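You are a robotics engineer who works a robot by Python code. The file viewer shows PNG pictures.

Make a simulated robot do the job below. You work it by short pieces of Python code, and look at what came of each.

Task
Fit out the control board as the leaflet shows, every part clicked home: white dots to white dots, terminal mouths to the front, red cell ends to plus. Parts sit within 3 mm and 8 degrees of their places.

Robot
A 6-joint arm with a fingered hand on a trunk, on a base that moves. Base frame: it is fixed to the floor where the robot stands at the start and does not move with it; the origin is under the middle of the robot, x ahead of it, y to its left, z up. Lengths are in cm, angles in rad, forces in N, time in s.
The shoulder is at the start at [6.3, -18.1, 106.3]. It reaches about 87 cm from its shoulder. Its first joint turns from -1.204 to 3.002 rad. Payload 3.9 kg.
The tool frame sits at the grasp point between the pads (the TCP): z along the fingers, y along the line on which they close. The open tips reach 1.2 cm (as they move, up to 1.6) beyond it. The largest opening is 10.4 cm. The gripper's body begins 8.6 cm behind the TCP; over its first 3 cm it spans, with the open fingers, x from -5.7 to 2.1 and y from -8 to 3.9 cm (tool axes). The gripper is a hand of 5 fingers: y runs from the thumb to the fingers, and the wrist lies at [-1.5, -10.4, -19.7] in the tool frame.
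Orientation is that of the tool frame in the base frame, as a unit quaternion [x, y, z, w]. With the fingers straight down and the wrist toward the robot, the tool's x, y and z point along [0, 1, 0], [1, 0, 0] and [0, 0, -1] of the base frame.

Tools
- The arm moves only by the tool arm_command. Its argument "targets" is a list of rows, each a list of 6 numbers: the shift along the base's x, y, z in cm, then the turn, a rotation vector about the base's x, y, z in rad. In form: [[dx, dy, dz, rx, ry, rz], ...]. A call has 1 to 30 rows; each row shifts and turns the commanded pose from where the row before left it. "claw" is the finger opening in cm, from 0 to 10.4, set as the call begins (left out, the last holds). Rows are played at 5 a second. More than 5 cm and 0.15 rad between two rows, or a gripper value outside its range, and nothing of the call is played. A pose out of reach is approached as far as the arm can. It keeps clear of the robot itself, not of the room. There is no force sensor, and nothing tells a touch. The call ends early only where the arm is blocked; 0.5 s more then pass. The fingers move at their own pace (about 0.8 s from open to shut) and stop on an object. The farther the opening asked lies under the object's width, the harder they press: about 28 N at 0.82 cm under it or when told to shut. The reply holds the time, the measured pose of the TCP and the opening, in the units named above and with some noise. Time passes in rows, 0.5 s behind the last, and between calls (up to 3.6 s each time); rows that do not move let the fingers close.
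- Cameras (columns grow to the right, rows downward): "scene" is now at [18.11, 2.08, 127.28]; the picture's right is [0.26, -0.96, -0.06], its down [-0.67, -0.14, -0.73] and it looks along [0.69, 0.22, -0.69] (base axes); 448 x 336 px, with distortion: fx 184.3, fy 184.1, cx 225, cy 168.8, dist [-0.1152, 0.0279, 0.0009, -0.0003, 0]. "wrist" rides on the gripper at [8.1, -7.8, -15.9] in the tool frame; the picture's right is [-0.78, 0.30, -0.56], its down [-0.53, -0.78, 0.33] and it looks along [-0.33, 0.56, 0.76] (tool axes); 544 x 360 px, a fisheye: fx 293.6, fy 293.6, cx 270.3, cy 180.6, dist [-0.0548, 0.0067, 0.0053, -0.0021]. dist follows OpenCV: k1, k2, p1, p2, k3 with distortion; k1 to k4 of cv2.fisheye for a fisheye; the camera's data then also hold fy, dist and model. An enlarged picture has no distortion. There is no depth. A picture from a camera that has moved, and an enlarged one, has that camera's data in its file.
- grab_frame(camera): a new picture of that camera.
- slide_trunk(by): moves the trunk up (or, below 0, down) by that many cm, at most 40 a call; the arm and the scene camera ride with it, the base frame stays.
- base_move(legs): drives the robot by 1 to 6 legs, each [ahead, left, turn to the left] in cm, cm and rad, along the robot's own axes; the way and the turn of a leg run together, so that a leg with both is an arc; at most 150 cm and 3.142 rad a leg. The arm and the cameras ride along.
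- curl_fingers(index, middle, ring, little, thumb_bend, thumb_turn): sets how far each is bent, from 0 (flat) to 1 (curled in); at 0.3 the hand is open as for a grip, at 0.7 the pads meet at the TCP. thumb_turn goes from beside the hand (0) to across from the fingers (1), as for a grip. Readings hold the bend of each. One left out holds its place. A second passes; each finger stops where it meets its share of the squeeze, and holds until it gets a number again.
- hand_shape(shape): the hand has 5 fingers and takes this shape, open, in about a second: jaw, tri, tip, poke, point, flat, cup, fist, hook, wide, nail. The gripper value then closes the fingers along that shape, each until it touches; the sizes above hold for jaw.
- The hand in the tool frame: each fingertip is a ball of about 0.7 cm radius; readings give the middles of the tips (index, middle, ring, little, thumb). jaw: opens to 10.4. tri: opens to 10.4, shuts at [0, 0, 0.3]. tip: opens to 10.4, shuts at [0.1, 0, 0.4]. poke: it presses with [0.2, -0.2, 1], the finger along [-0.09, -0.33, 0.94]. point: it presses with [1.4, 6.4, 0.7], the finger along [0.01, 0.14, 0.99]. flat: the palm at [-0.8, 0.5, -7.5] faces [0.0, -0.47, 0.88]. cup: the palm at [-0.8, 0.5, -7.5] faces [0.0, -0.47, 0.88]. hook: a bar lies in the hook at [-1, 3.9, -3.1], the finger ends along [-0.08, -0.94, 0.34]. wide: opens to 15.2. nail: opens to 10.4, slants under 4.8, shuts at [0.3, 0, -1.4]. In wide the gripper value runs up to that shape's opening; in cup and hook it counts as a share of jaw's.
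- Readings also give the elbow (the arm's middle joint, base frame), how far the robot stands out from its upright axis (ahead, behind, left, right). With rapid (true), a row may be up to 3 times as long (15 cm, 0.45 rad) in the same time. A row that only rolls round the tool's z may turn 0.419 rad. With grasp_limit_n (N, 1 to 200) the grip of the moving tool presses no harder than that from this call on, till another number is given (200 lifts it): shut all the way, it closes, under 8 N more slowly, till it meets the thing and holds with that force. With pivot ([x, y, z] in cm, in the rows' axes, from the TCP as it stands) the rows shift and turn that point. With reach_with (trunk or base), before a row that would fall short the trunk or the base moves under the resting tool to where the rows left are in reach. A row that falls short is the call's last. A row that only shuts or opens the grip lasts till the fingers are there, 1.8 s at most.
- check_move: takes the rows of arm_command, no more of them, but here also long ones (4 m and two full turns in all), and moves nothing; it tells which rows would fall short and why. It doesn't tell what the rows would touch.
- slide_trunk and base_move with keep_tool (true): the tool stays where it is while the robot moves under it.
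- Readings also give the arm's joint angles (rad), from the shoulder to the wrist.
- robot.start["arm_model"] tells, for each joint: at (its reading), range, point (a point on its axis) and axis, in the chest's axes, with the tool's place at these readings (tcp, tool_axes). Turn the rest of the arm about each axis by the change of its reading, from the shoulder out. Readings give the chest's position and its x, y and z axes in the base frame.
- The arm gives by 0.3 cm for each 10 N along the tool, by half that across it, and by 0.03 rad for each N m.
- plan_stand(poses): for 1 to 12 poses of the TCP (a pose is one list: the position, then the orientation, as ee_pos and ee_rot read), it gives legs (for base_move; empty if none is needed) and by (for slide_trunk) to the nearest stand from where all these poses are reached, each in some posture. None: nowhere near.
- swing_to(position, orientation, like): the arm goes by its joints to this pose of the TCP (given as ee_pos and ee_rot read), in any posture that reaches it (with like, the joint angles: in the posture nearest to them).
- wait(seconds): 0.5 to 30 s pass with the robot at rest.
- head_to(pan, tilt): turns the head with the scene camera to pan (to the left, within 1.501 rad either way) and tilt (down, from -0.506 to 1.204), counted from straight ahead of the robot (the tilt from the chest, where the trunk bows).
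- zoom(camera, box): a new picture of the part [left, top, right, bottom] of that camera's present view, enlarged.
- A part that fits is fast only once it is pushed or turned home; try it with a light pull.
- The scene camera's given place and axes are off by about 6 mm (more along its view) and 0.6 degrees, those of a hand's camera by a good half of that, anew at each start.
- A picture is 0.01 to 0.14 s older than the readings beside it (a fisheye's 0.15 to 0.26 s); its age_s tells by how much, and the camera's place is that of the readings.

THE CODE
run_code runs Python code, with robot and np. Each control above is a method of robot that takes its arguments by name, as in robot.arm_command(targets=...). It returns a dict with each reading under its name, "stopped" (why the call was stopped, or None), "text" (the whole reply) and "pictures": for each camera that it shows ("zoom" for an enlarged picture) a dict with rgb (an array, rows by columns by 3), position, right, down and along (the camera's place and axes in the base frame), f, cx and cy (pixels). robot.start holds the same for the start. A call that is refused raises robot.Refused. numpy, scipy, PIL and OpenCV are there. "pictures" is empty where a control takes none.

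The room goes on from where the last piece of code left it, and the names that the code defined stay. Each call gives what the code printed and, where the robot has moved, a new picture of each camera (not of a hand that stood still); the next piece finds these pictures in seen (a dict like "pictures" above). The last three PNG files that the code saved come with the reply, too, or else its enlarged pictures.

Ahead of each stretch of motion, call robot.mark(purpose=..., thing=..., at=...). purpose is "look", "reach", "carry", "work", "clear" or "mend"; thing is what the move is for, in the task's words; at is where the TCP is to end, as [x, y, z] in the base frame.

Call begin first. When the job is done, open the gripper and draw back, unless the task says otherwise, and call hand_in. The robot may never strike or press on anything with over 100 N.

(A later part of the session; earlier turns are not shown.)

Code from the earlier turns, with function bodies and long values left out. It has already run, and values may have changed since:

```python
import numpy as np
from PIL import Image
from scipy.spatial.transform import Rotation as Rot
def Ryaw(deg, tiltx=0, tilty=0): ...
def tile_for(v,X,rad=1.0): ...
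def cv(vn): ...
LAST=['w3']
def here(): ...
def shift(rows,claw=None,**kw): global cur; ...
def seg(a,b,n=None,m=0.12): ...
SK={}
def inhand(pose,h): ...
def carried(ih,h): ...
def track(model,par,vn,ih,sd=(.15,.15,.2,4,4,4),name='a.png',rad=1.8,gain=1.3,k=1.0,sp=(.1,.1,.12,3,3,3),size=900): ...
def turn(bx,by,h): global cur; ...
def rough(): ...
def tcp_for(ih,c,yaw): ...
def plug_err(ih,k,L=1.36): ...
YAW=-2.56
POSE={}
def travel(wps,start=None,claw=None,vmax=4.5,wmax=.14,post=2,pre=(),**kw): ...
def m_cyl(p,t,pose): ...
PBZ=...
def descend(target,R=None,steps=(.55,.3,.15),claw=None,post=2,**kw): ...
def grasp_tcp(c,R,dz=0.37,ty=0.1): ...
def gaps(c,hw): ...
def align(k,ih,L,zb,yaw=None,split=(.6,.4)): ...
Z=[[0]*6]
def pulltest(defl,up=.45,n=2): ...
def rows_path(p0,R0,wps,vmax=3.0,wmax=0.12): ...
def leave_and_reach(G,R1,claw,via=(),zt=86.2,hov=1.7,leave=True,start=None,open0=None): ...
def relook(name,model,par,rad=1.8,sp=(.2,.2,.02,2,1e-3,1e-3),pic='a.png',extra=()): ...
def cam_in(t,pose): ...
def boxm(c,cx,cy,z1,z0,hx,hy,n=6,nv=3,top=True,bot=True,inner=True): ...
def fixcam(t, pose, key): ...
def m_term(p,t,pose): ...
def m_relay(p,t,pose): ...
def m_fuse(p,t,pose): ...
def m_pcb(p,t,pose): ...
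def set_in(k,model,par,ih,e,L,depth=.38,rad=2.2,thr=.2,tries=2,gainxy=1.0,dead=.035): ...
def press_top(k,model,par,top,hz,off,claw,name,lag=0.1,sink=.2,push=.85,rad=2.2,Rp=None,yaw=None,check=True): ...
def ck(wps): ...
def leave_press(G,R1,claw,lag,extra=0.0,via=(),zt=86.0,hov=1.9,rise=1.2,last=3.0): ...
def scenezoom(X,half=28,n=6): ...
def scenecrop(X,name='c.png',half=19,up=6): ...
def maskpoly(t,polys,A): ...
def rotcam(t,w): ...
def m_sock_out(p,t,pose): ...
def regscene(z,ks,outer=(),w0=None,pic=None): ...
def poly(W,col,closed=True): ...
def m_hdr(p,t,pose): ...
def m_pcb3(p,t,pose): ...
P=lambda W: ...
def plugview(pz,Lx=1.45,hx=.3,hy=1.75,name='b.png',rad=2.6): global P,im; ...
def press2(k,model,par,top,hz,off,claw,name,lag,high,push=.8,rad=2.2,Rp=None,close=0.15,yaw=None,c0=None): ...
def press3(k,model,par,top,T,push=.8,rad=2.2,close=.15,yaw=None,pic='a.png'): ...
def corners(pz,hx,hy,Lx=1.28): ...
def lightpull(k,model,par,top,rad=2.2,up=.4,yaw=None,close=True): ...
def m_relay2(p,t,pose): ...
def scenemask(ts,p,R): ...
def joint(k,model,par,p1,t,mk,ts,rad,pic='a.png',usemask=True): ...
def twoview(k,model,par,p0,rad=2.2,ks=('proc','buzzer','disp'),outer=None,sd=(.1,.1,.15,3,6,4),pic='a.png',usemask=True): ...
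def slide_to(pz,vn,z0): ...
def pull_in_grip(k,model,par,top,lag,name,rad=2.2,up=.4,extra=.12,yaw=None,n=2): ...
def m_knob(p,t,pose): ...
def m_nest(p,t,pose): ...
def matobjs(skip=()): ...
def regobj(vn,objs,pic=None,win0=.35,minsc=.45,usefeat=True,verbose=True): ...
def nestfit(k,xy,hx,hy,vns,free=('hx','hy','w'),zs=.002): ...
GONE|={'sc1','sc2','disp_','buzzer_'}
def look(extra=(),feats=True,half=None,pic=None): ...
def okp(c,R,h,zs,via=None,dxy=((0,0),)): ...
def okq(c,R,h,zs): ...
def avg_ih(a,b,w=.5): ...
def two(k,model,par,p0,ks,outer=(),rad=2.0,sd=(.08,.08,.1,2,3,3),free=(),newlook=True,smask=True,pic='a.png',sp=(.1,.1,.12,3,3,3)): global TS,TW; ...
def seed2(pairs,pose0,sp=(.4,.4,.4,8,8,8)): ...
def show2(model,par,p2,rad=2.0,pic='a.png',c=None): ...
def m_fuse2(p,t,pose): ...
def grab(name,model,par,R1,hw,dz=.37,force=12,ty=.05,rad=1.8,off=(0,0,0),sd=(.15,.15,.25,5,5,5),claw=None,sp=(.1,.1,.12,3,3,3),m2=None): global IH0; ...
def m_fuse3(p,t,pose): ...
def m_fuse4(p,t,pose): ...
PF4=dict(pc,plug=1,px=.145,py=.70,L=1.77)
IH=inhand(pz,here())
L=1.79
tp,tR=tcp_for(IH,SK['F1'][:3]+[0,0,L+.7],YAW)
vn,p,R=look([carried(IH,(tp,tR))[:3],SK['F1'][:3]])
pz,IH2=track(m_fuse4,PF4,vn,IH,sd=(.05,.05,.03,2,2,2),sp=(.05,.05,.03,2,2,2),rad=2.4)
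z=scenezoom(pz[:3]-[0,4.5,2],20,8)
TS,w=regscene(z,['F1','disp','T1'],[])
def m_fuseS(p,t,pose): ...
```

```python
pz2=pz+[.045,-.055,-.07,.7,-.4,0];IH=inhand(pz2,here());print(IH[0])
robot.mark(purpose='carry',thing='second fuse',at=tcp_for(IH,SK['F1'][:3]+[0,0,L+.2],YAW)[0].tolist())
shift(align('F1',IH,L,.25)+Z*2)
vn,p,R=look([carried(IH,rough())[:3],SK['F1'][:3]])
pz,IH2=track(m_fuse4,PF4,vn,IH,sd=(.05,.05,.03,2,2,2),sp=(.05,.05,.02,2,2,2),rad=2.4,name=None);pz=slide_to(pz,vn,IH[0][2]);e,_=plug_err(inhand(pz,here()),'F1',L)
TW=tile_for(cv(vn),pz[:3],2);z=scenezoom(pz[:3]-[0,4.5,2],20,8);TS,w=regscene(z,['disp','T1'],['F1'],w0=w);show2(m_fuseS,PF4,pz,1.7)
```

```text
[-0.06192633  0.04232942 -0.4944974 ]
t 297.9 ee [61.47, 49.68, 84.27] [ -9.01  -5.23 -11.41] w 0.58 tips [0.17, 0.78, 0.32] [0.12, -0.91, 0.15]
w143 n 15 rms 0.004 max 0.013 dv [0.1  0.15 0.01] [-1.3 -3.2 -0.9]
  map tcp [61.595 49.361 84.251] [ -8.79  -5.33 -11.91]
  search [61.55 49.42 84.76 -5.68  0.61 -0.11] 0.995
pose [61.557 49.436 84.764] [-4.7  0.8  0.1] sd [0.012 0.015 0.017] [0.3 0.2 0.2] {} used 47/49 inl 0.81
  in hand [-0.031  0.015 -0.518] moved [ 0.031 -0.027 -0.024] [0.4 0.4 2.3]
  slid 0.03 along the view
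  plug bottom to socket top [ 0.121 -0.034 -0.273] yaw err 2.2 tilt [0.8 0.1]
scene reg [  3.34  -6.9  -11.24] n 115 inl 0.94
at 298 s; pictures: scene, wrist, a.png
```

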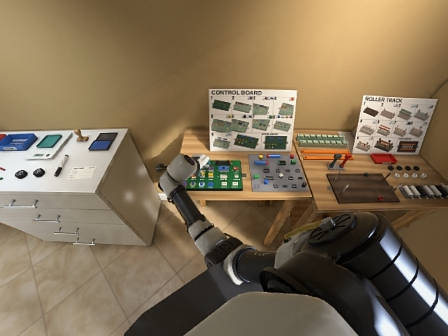

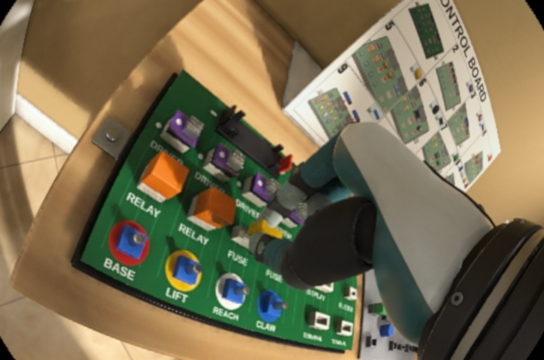

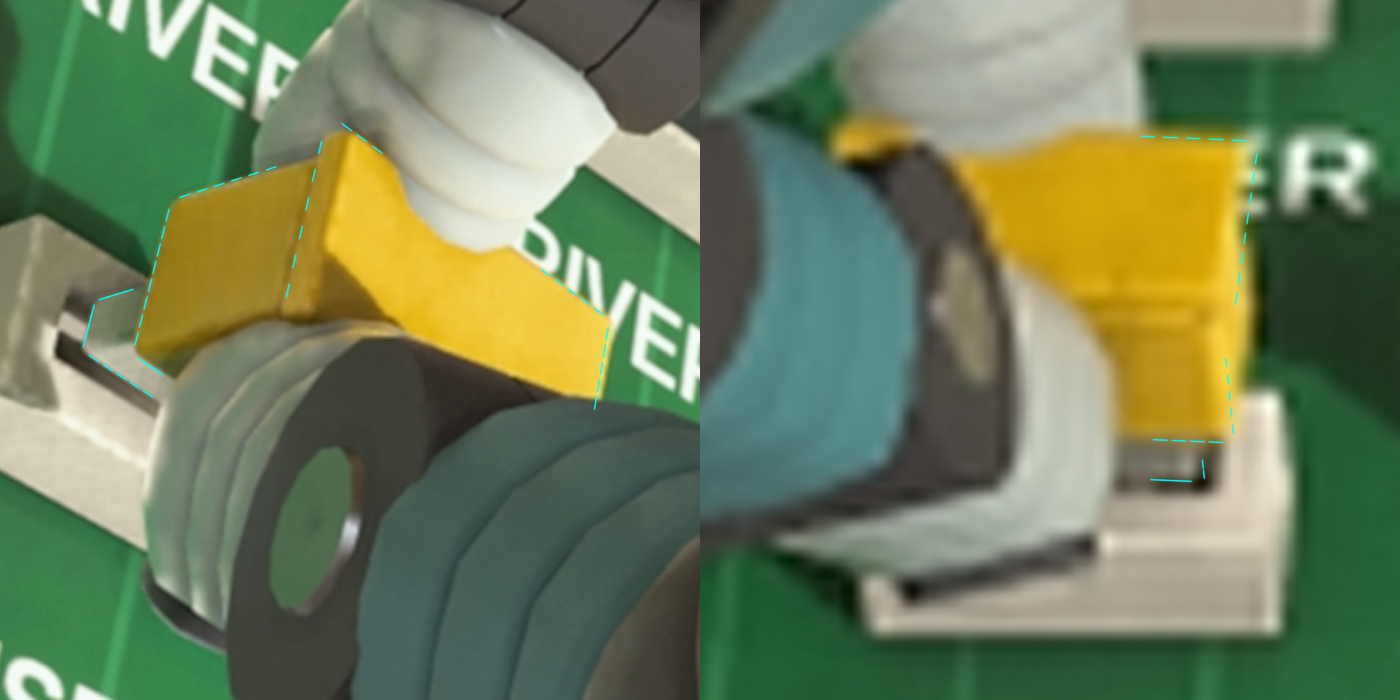

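```python
IH=inhand(pz,here());p,R=here()
robot.mark(purpose='work',thing='second fuse',at=(p-[0,0,.8]).tolist())
shift([[.10,-.035,-.05,0,0,.03],[0,0,-.2],[0,0,-.27]]+Z*2);zc=p[2]-.52
def fuselook():
    global vn,p,R,pz,TW,TS,w,IH2
    vn,p,R=look([carried(IH,rough())[:3],SK['F1'][:3]]);print('lag',p[2]-zc)
    pz,IH2=track(m_fuse4,dict(PF4,plug=0),vn,IH,sd=(.05,.05,.03,2,3,3),sp=(.05,.05,.02,2,2,2),rad=2.4,name=None);pz=slide_to(pz,vn,IH[0][2]);e,_=plug_err(inhand(pz,here()),'F1',L)
    TW=tile_for(cv(vn),pz[:3],2);z=scenezoom(pz[:3]-[0,4.5,2],20,8);TS,w=regscene(z,['disp','T1'],['F1'],w0=w);show2(m_fuseS,PF4,pz,1.7)
fuselook()
```

```text
t 298.9 ee [61.63, 49.81, 84.0] [ -7.34  -5.72 -11.36] w 0.59 tips [0.17, 0.78, 0.32] [0.12, -0.91, 0.15]
w144 n 14 rms 0.004 max 0.014 dv [0.18 0.17 0.08] [-0.8 -2.1 -1.3]
  map tcp [61.686 49.336 83.924] [ -7.27  -5.74 -11.71]
lag 0.19237142044319455
  search [61.66 49.38 84.43 -4.93 -0.96 -1.24] 1.05
pose [61.655 49.382 84.433] [-5.  -1.3 -2. ] sd [0.012 0.013 0.015] [0.3 0.2 0.6] {} used 33/36 inl 0.85
  in hand [-0.056  0.027 -0.509] moved [-0.012 -0.001 -0.014] [-1.9 -2.1  2. ]
  slid 0.02 along the view
  plug bottom to socket top [-0.038  0.078  0.048] yaw err 2.4 tilt [-1.3 -2. ]
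scene reg [  4.51  -6.9  -12.75] n 115 inl 0.90
at 299 s; pictures: scene, wrist, a.png
```

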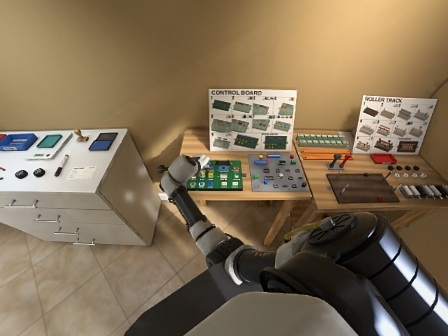

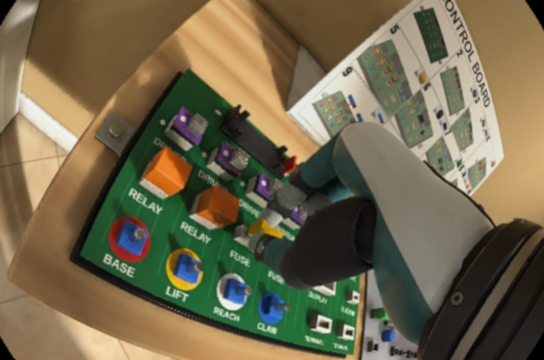

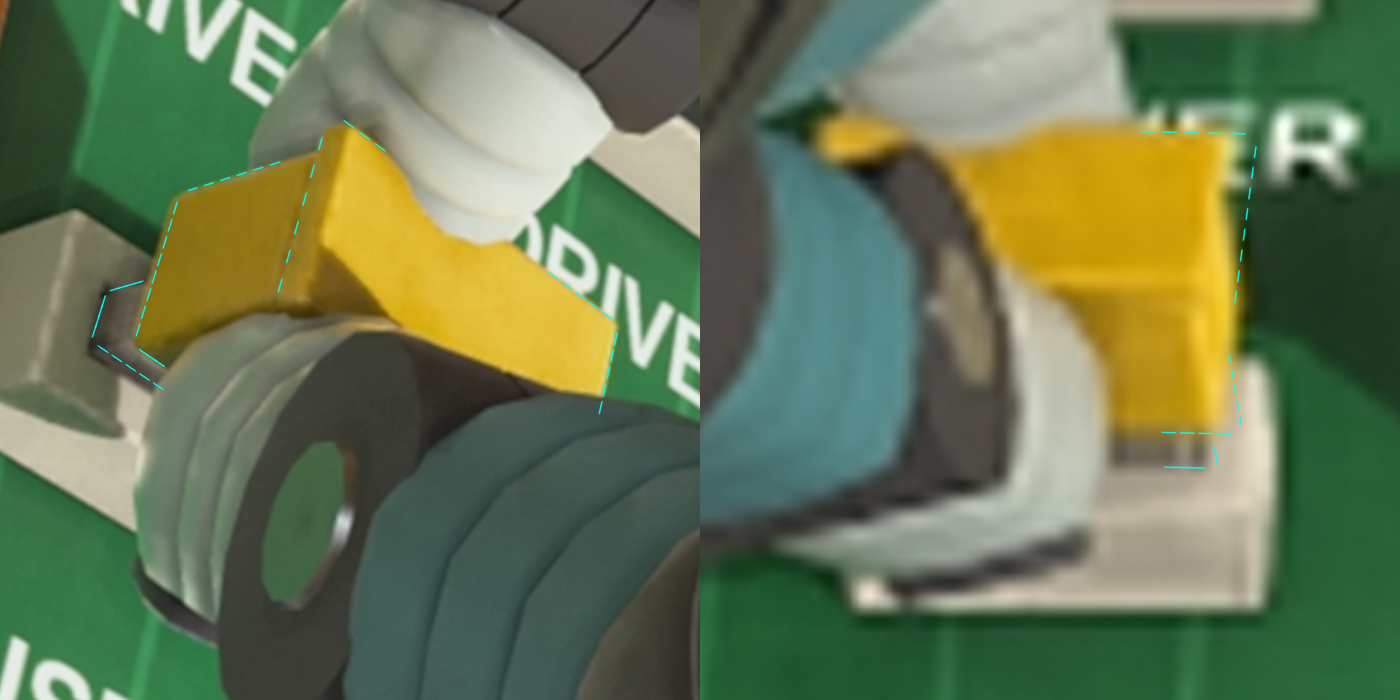

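```python
shift([[0.02,0,-.25,0,0,.02],[0,0,-.3],[0,0,-.3]]+Z*2);zc-=.85
fuselook()
ph=np.r_[SK['F1'][:2],SK['F1'][2]+1.18,YAW,0,0];show2(m_fuseS,dict(PF4,plug=0),ph,1.8,'b.png')
```

```text
t 300.0 ee [61.62, 49.79, 83.43] [ -6.49  -6.38 -11.1 ] w 0.62 tips [0.17, 0.78, 0.32] [0.1, -0.87, 0.26]
w145 n 13 rms 0.004 max 0.010 dv [0.11 0.01 0.11] [ 0.4 -3.4  1.5]
  map tcp [61.667 49.474 83.396] [ -6.09  -6.41 -11.43]
lag 0.5144894971642628
  search [61.67 49.51 83.95 -3.77 -7.09 -1.99] 0.945
pose [61.666 49.533 83.968] [-3.4 -7.1 -2. ] sd [0.012 0.013 0.015] [0.3 0.2 0.5] {} used 36/36 inl 0.86
  in hand [-0.049  0.068 -0.569] moved [-0.006  0.041 -0.074] [-2.2 -8.1  1. ]
  slid 0.09 along the view
  plug bottom to socket top [-0.082  0.154  0.549] yaw err 0.9 tilt [-7.1 -2. ]
scene reg [  4.1   -6.74 -12.2 ] n 114 inl 0.90
at 300 s; pictures: scene, wrist, a.png, b.png
```

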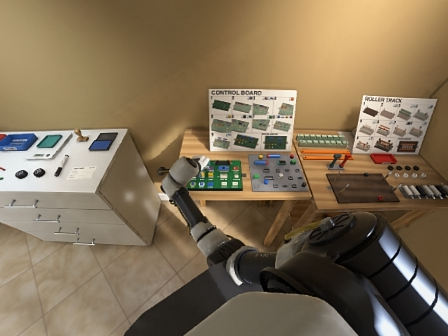

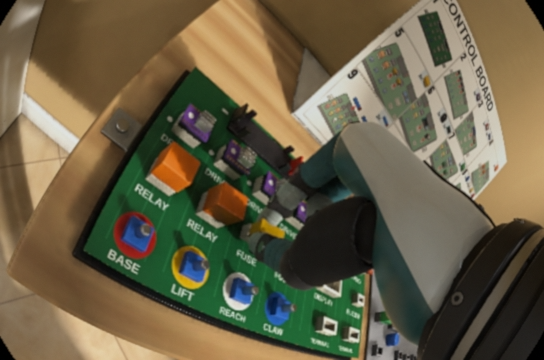

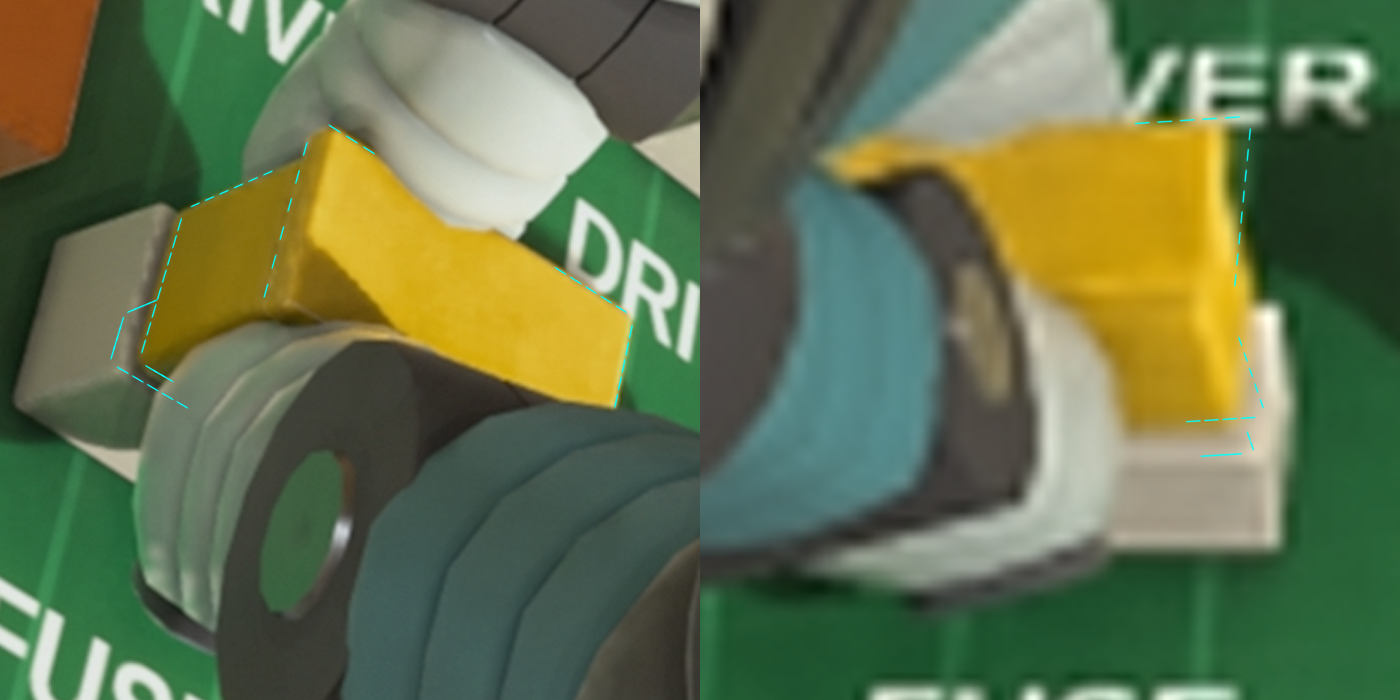

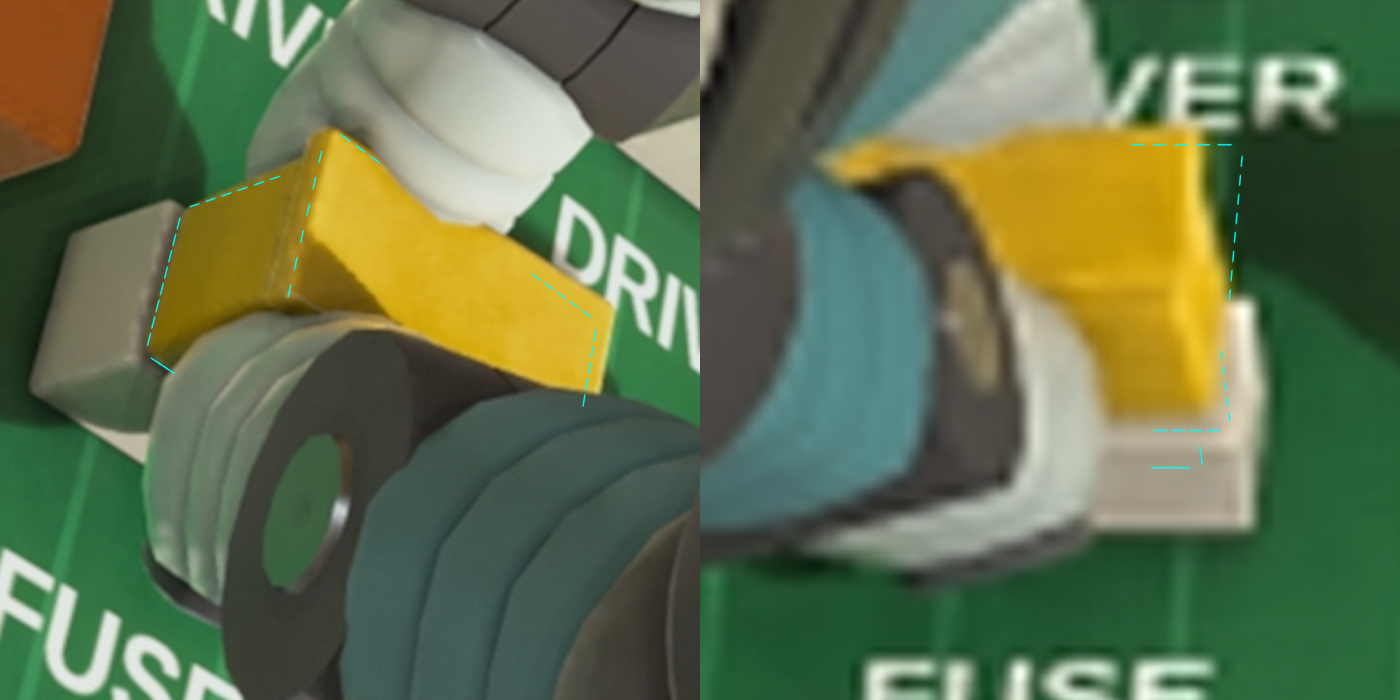

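```python
shift([[0,-.18,-.05],[0,0,-.15],[0,0,-.15]]+Z*2);zc-=.35
fuselook();show2(m_fuseS,dict(PF4,plug=0),ph,1.8,'a.png')
```

```text
t 301.1 ee [61.61, 49.85, 83.41] [ -6.33  -6.48 -11.02] w 0.62 tips [0.17, 0.78, 0.32] [0.11, -1.0, 0.22]
w146 n 13 rms 0.004 max 0.013 dv [0.15 0.15 0.07] [-0.6 -3.   1. ]
  map tcp [61.705 49.311 83.271] [ -6.07  -6.52 -11.3 ]
lag 0.7395252288421972
  search [61.71 49.32 83.8  -3.01 -1.13 -2.89] 1.013
pose [61.71  49.34  83.824] [-3.7 -1.2 -1.6] sd [0.013 0.014 0.016] [0.3 0.2 0.6] {} used 36/36 inl 0.69
  in hand [-0.073  0.076 -0.544] moved [-0.03   0.048 -0.05 ] [-1.  -2.5  1.8]
  slid 0.06 along the view
  plug bottom to socket top [-0.1    0.145  0.686] yaw err 1.1 tilt [-1.2 -1.6]
scene reg [  4.4   -6.77 -12.75] n 112 inl 0.88
at 301 s; pictures: scene, wrist, a.png
```

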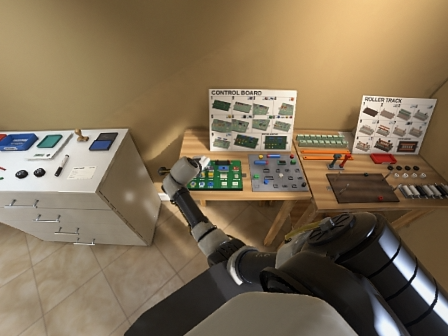

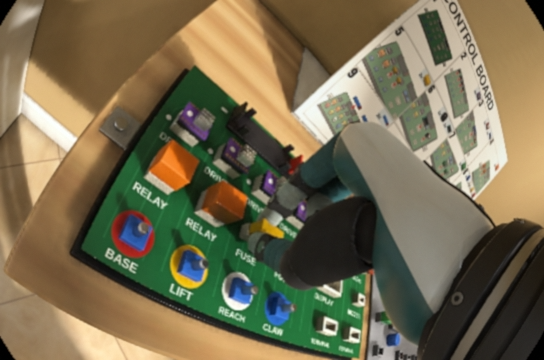

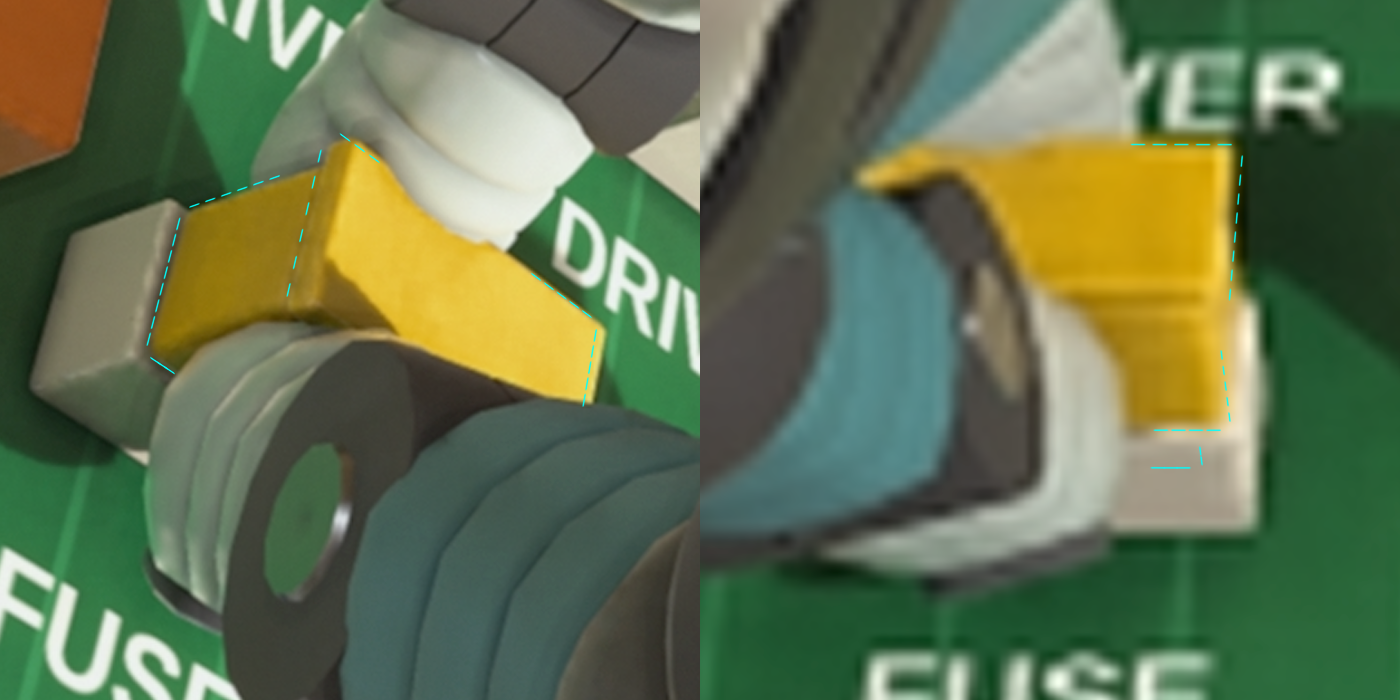

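```python
pz=pull_in_grip('F1',m_fuse4,dict(PF4,plug=0),1.18,.74,'second fuse',extra=.15,up=.38)
vn=LAST[0];TW=tile_for(cv(vn),pz[:3],2);z=scenezoom(pz[:3]-[0,4.5,1.5],20,8);TS,w=regscene(z,['disp','T1'],['F1'],w0=w);show2(m_fuseS,dict(PF4,plug=0),ph,1.8,'a.png')
```

```text
t 302.0 ee [61.61, 49.83, 83.43] [ -6.32  -6.32 -11.01] w 0.62 tips [0.17, 0.78, 0.32] [0.11, -1.0, 0.22]
t 303.9 ee [61.57, 49.61, 83.73] [ -6.28  -5.92 -11.07] w 0.71 tips [0.14, 0.93, 0.34] [0.02, -1.34, 0.33]
w147 n 15 rms 0.005 max 0.013 dv [ 0.07 -0.    0.2 ] [ 1.2 -3.3  0.6]
  map tcp [61.734 49.165 83.586] [ -6.04  -6.03 -11.49]
  hand rose 0.32
pose [61.676 49.4   83.896] [-5.5 -1.4  1.3] sd [0.004 0.004 0.006] [0.3 0.2 0.5] {} used 33/36 inl 0.85
  F1 top above socket 1.214  (score 1.15)
scene reg [  3.65  -6.97 -11.58] n 114 inl 0.90
at 304 s; pictures: scene, wrist, c.png, a.png
```

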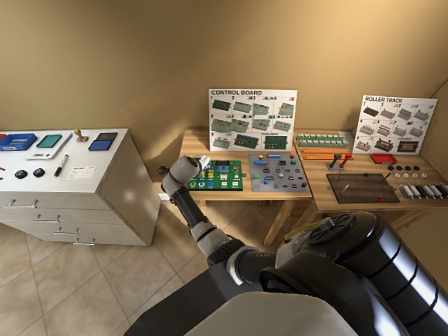

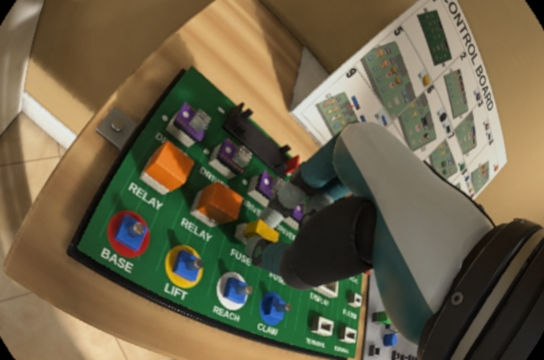

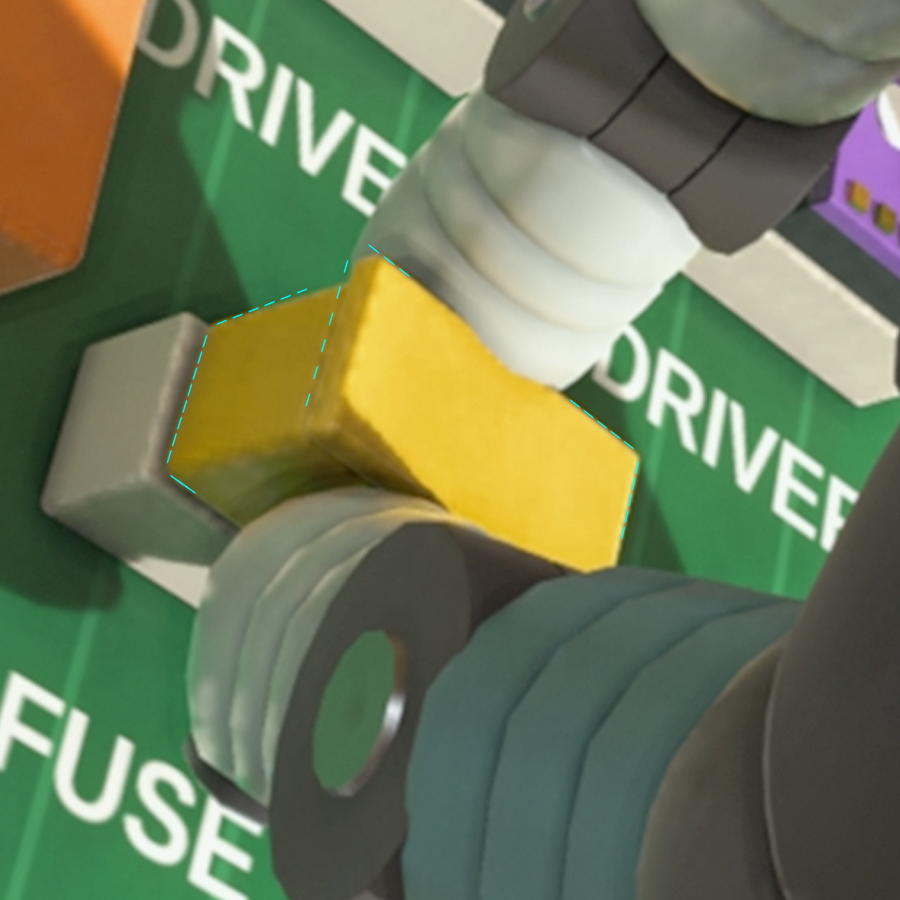

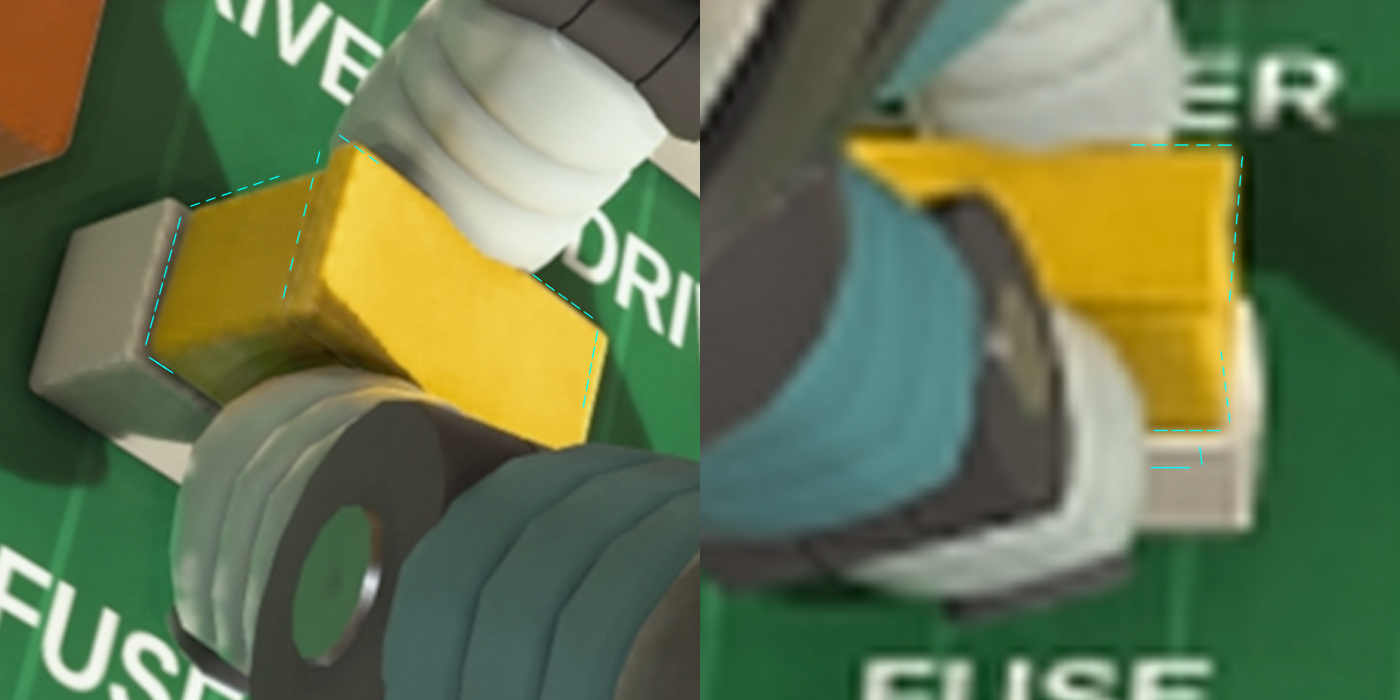

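```python
print(POSE['buzzer'])
R1=Ryaw(87.4);G=grasp_tcp(POSE['buzzer'][:3],R1,.42,.03);print(G)
robot.mark(purpose='reach',thing='buzzer',at=G.tolist())
leave_and_reach(G,R1,2.5,hov=1.8,zt=85.8,via=[(np.r_[59,18,86.0],Ryaw(80))])
SKIP={'buzzer'};pz=relook('buzzer',m_cyl,PBZ,sp=(.2,.2,.02,1e-3,1e-3,1e-3))
```

```text
[ 5.50876994e+01  4.90408545e+00  8.28758761e+01 -2.55989732e+00
  1.60807914e-06 -2.50812372e-06]
[55.13628706  4.87184818 82.55587613]
Traceback (most recent call last):
  File "code252", line 4, in <module>
    leave_and_reach(G,R1,2.5,hov=1.8,zt=85.8,via=[(np.r_[59,18,86.0],Ryaw(80))])
    ~~~~~~~~~~~~~~~^^^^^^^^^^^^^^^^^^^^^^^^^^^^^^^^^^^^^^^^^^^^^^^^^^^^^^^^^^^^^
  File "code97", line 18, in leave_and_reach
    travel(wps,start=(p,R),claw=claw,pre=pre,grasp_limit_n=12)
    ~~~~~~^^^^^^^^^^^^^^^^^^^^^^^^^^^^^^^^^^^^^^^^^^^^^^^^^^^^
  File "code67", line 5, in travel
    if 'every row' not in ck or len(rows)>30: raise RuntimeError('%d rows: %s'%(len(rows),ck))
                                              ^^^^^^^^^^^^^^^^^^^^^^^^^^^^^^^^^^^^^^^^^^^^^^^^
RuntimeError: 21 rows: would fall short: row 17 (row 17: joint 4 at its end (1 is at the shoulder); short by 3.7 cm and 0.035 rad; another posture of the arm reaches the last pose; with reach_with the robot looks for a place from which the rows are in reach)
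fingertips at the last pose, as now bent (base frame): [[54.7, 6.2, 84.1], [55.7, 4.8, 89.7], [57.3, 4.5, 90.5], [58.3, 4.4, 91.1], [54.6, 4.0, 84.2]]
at 304 s; pictures: scene, wrist
```

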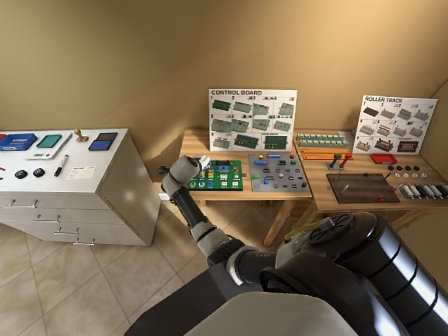

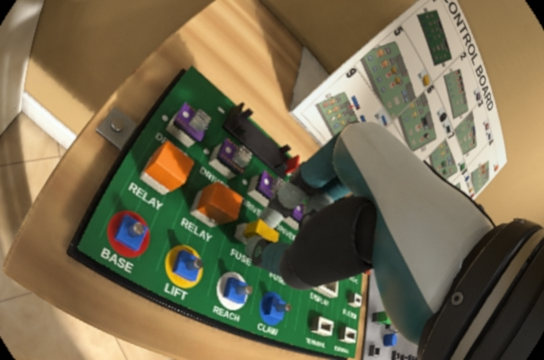

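```python
def okpath(wps,start=None):
    rows=rows_path(*(start or here()),wps,12,.4)
    t=robot.check_move(targets=[list(map(float,r_)) for r_ in rows[:30]])['text'].split('\n')[0]
    return 'ok' if 'every row' in t else t[17:90]
p,R=here()
for yaw,tx,ty in((87.4,0,0),(95,0,0),(100,0,0),(105,0,0),(87.4,0,5),(87.4,0,-5),(95,0,5),(95,0,-5)):
    R1=Ryaw(yaw,tx,ty);G=grasp_tcp(POSE['buzzer'][:3],R1,.42,.03)
    print(yaw,tx,ty,okpath([(p+[0,0,2.3],R),(np.r_[59,20,86],Ryaw(yaw-5,tx,ty)),(G+[.3,2,3.2],R1),(G+[-.3,-.3,2],R1),(G+[-.3,-.3,-.3],R1),(G+[0,0,3],R1),(SK['buzzer'][:3]+[0,0,3],R1),(SK['buzzer'][:3]+[.3,0,0],R1)]))
```

```text
87.4 0 0  row 7, 11 (row 7: the arm can't take that pose from this posture; short 
95 0 0 ok
100 0 0 ok
105 0 0 ok
87.4 0 5 ok
87.4 0 -5  row 6, 7, 8, 9, 10, 11 (row 6: the arm can't take that pose from this po
95 0 5 ok
95 0 -5  row 7, 8, 9, 11, 12 (row 7: joint 4 at its end (1 is at the shoulder); s
at 304 s; pictures: scene, wrist
```

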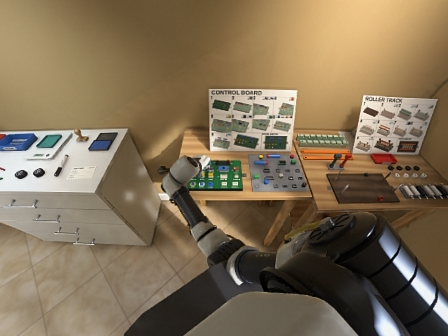

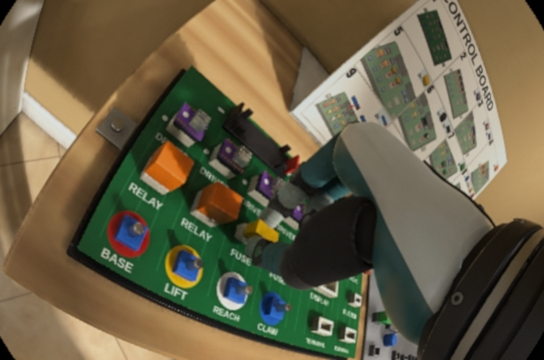

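```python
R1=Ryaw(98);G=grasp_tcp(POSE['buzzer'][:3],R1,.42,.03);print(G)
robot.mark(purpose='reach',thing='buzzer',at=G.tolist())
leave_and_reach(G,R1,2.5,hov=1.8,zt=85.8,via=[(np.r_[58.5,17,86.0],Ryaw(90))])
SKIP={'buzzer'};pz=relook('buzzer',m_cyl,PBZ,sp=(.2,.2,.02,1e-3,1e-3,1e-3))
```

```text
[55.14138802  4.88133606 82.55587613]
t 309.9 ee [54.8, 5.25, 84.48] [97.8   0.12  0.11] w 2.57 tips [0.02, 2.02, 0.39] [-0.01, -2.13, 0.26]
  q [-0.4   1.43  0.    1.14  2.31 -1.25 -1.88]
w148 dv [ 0.18  0.43 -0.23] [-0.4 -1.1 -2.2] term2 0.01 kblue 0.01 kred 0.01 nA 0.00 nR1 0.00 nD 0.01 | tcp [55.265  4.848 84.325] [98.17 -0.33  0.16]
pose [55.124  4.871 82.85 ] [-3.1 -0.   0. ] sd [0.007 0.009 0.018] [0. 0. 0.] {} used 42/46 inl 0.60
  moved [ 0.04 -0.03 -0.03 -0.55] score 0.83
at 310 s; pictures: scene, wrist, a.png
```

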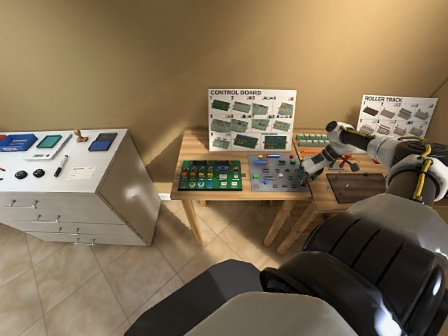

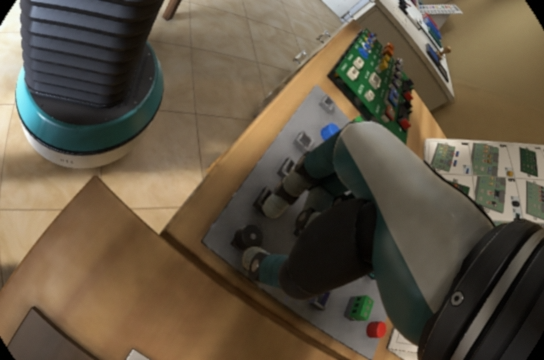

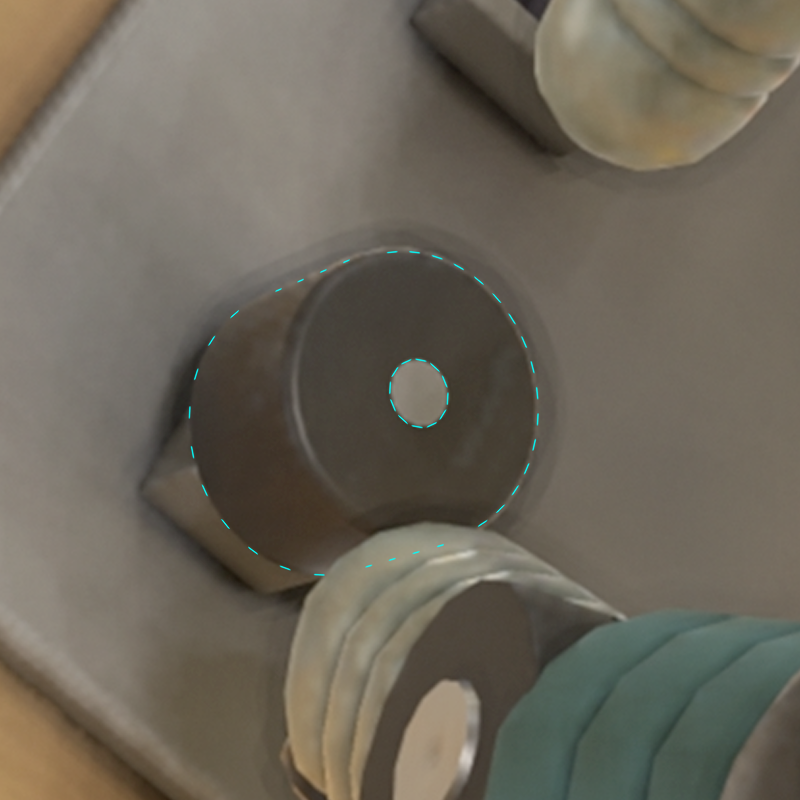

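```python
POSE['buzzer'][3]=YAW;POSE['buzzer'][2]=82.865;pose=POSE['buzzer']
G=grasp_tcp(pose[:3],R1,.42,.0);robot.mark(purpose='reach',thing='buzzer',at=G.tolist())
descend(G,R1,(.3,.3,.25,.15))
pz=relook('buzzer',m_cyl,PBZ,sp=(.2,.2,.005,1e-3,1e-3,1e-3));POSE['buzzer'][3]=YAW;gaps(pz[:3]-[0,0,.42],.88)
z=scenecrop(pz[:3]-[0,0,.5],'c.png')
```

```text
t 311.2 ee [54.64, 5.21, 82.72] [ 9.791e+01  5.700e-01 -4.000e-02] w 2.57 tips [0.02, 2.02, 0.39] [-0.01, -2.13, 0.26]
w149 dv [ 0.03  0.35 -0.05] [ 0.6  0.6 -1.5] term1 0.00 term2 0.01 kred 0.01 nA 0.00 nR1 0.01 nD 0.01 | tcp [54.977  5.048 82.555] [98.17  0.2   0.37]
pose [55.114  4.848 82.86 ] [-3. -0.  0.] sd [0.003 0.004 0.005] [0. 0. 0.] {} used 42/46 inl 0.52
  moved [-0.01 -0.02 -0.   -0.4 ] score 0.82
  part in tool [-0.11 -0.22  0.11] gap index 0.66 thumb 0.28
at 311 s; pictures: scene, wrist, a.png, c.png
```

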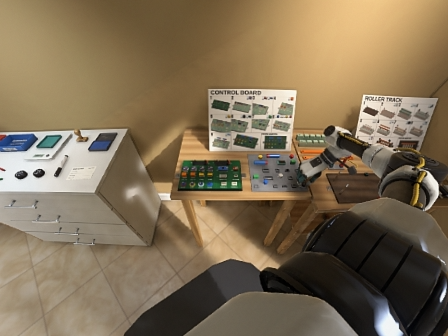

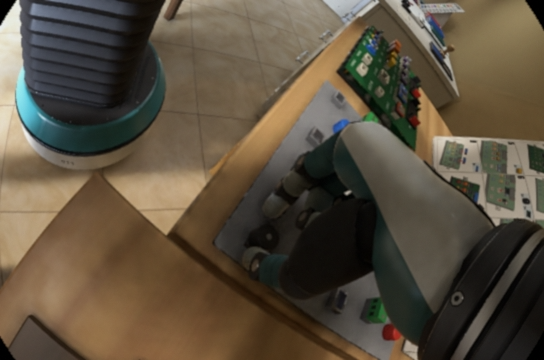

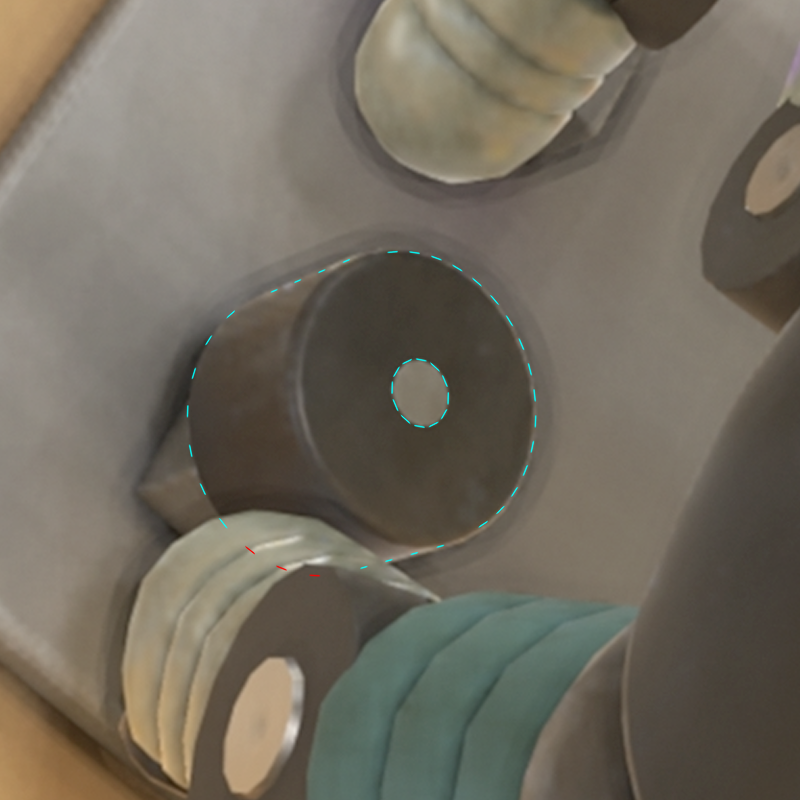

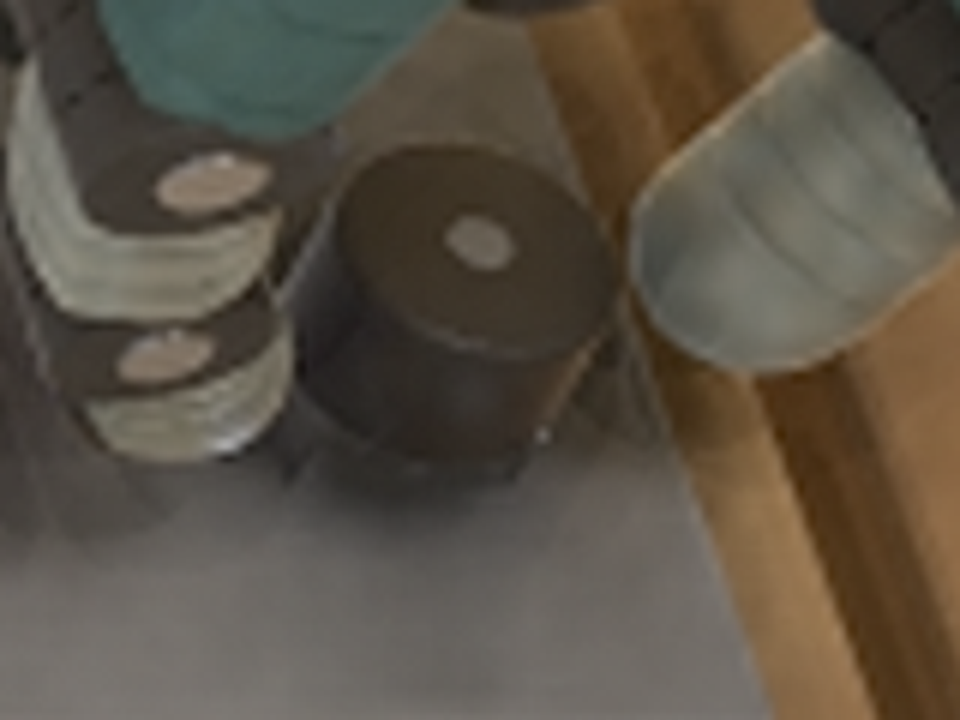

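```python
p,R=here();G=grasp_tcp(pz[:3],R1,.42,-.02);d=G-p;print(d)
shift([[d[0],d[1],0]]+Z*2)
pz=relook('buzzer',m_cyl,PBZ,sp=(.2,.2,.005,1e-3,1e-3,1e-3),pic=None);POSE['buzzer'][3]=YAW;gaps(pz[:3]-[0,0,.42],.88)
IH0=inhand(POSE['buzzer'],here());print(IH0[0])
if abs(IH0[0][0]-.05)<.1:
    shift(Z,claw=0,grasp_limit_n=22);GONE.add('buzzer')
    vn,p,R=look([pz[:3]]);pz,IH=track(m_cyl,PBZ,vn,IH0,sd=(.1,.1,.08,1e-3,3,3),sp=(.1,.1,.06,1e-3,3,3),gain=1.6,rad=2)
    z=scenecrop(pz[:3]-[0,0,.5],'c.png')
```

```text
[ 0.1832024  -0.17383697 -0.01517267]
t 311.9 ee [54.85, 5.16, 82.65] [9.791e+01 5.800e-01 7.000e-02] w 2.57 tips [0.02, 2.02, 0.39] [-0.01, -2.13, 0.26]
w150 dv [-0.11  0.3  -0.1 ] [ 2.9  0.4 -1.5] term1 0.01 term2 0.01 kred 0.01 nA 0.01 nR1 0.01 nD 0.01 | tcp [55.156  4.927 82.56 ] [98.19  0.2   0.36]
pose [55.111  4.852 82.857] [-4.6 -0.   0. ] sd [0.003 0.004 0.005] [0. 0. 0.] {} used 43/46 inl 0.58
  moved [-0.    0.   -0.   -2.05] score 0.85
  part in tool [ 0.05 -0.07  0.12] gap index 0.51 thumb 0.43
[ 0.05582024 -0.06630181 -0.29696251]
t 313.2 ee [54.84, 5.16, 82.66] [9.791e+01 5.800e-01 7.000e-02] w 1.11 tips [0.14, 1.17, 0.41] [-0.05, -1.35, 0.32]
w151 dv [-0.11  0.31 -0.1 ] [ 2.3 -0.3 -1.9] term1 0.01 term2 0.01 kred 0.02 nA 0.01 nR1 0.01 nD 0.01 | tcp [55.147  4.915 82.548] [98.18  0.18  0.3 ]
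  search [55.21  4.91 82.85 -2.57 -3.03  2.59] 0.75
pose [55.22   4.919 82.837] [-2.6 -2.6  2.6] sd [0.016 0.02  0.034] [0.  0.4 0.3] {} used 32/46 inl 0.91
  in hand [-0.072 -0.006 -0.289] moved [-0.127  0.061  0.008] [2.2 2.9 0. ]
at 313 s; pictures: scene, wrist, a.png, c.png
```

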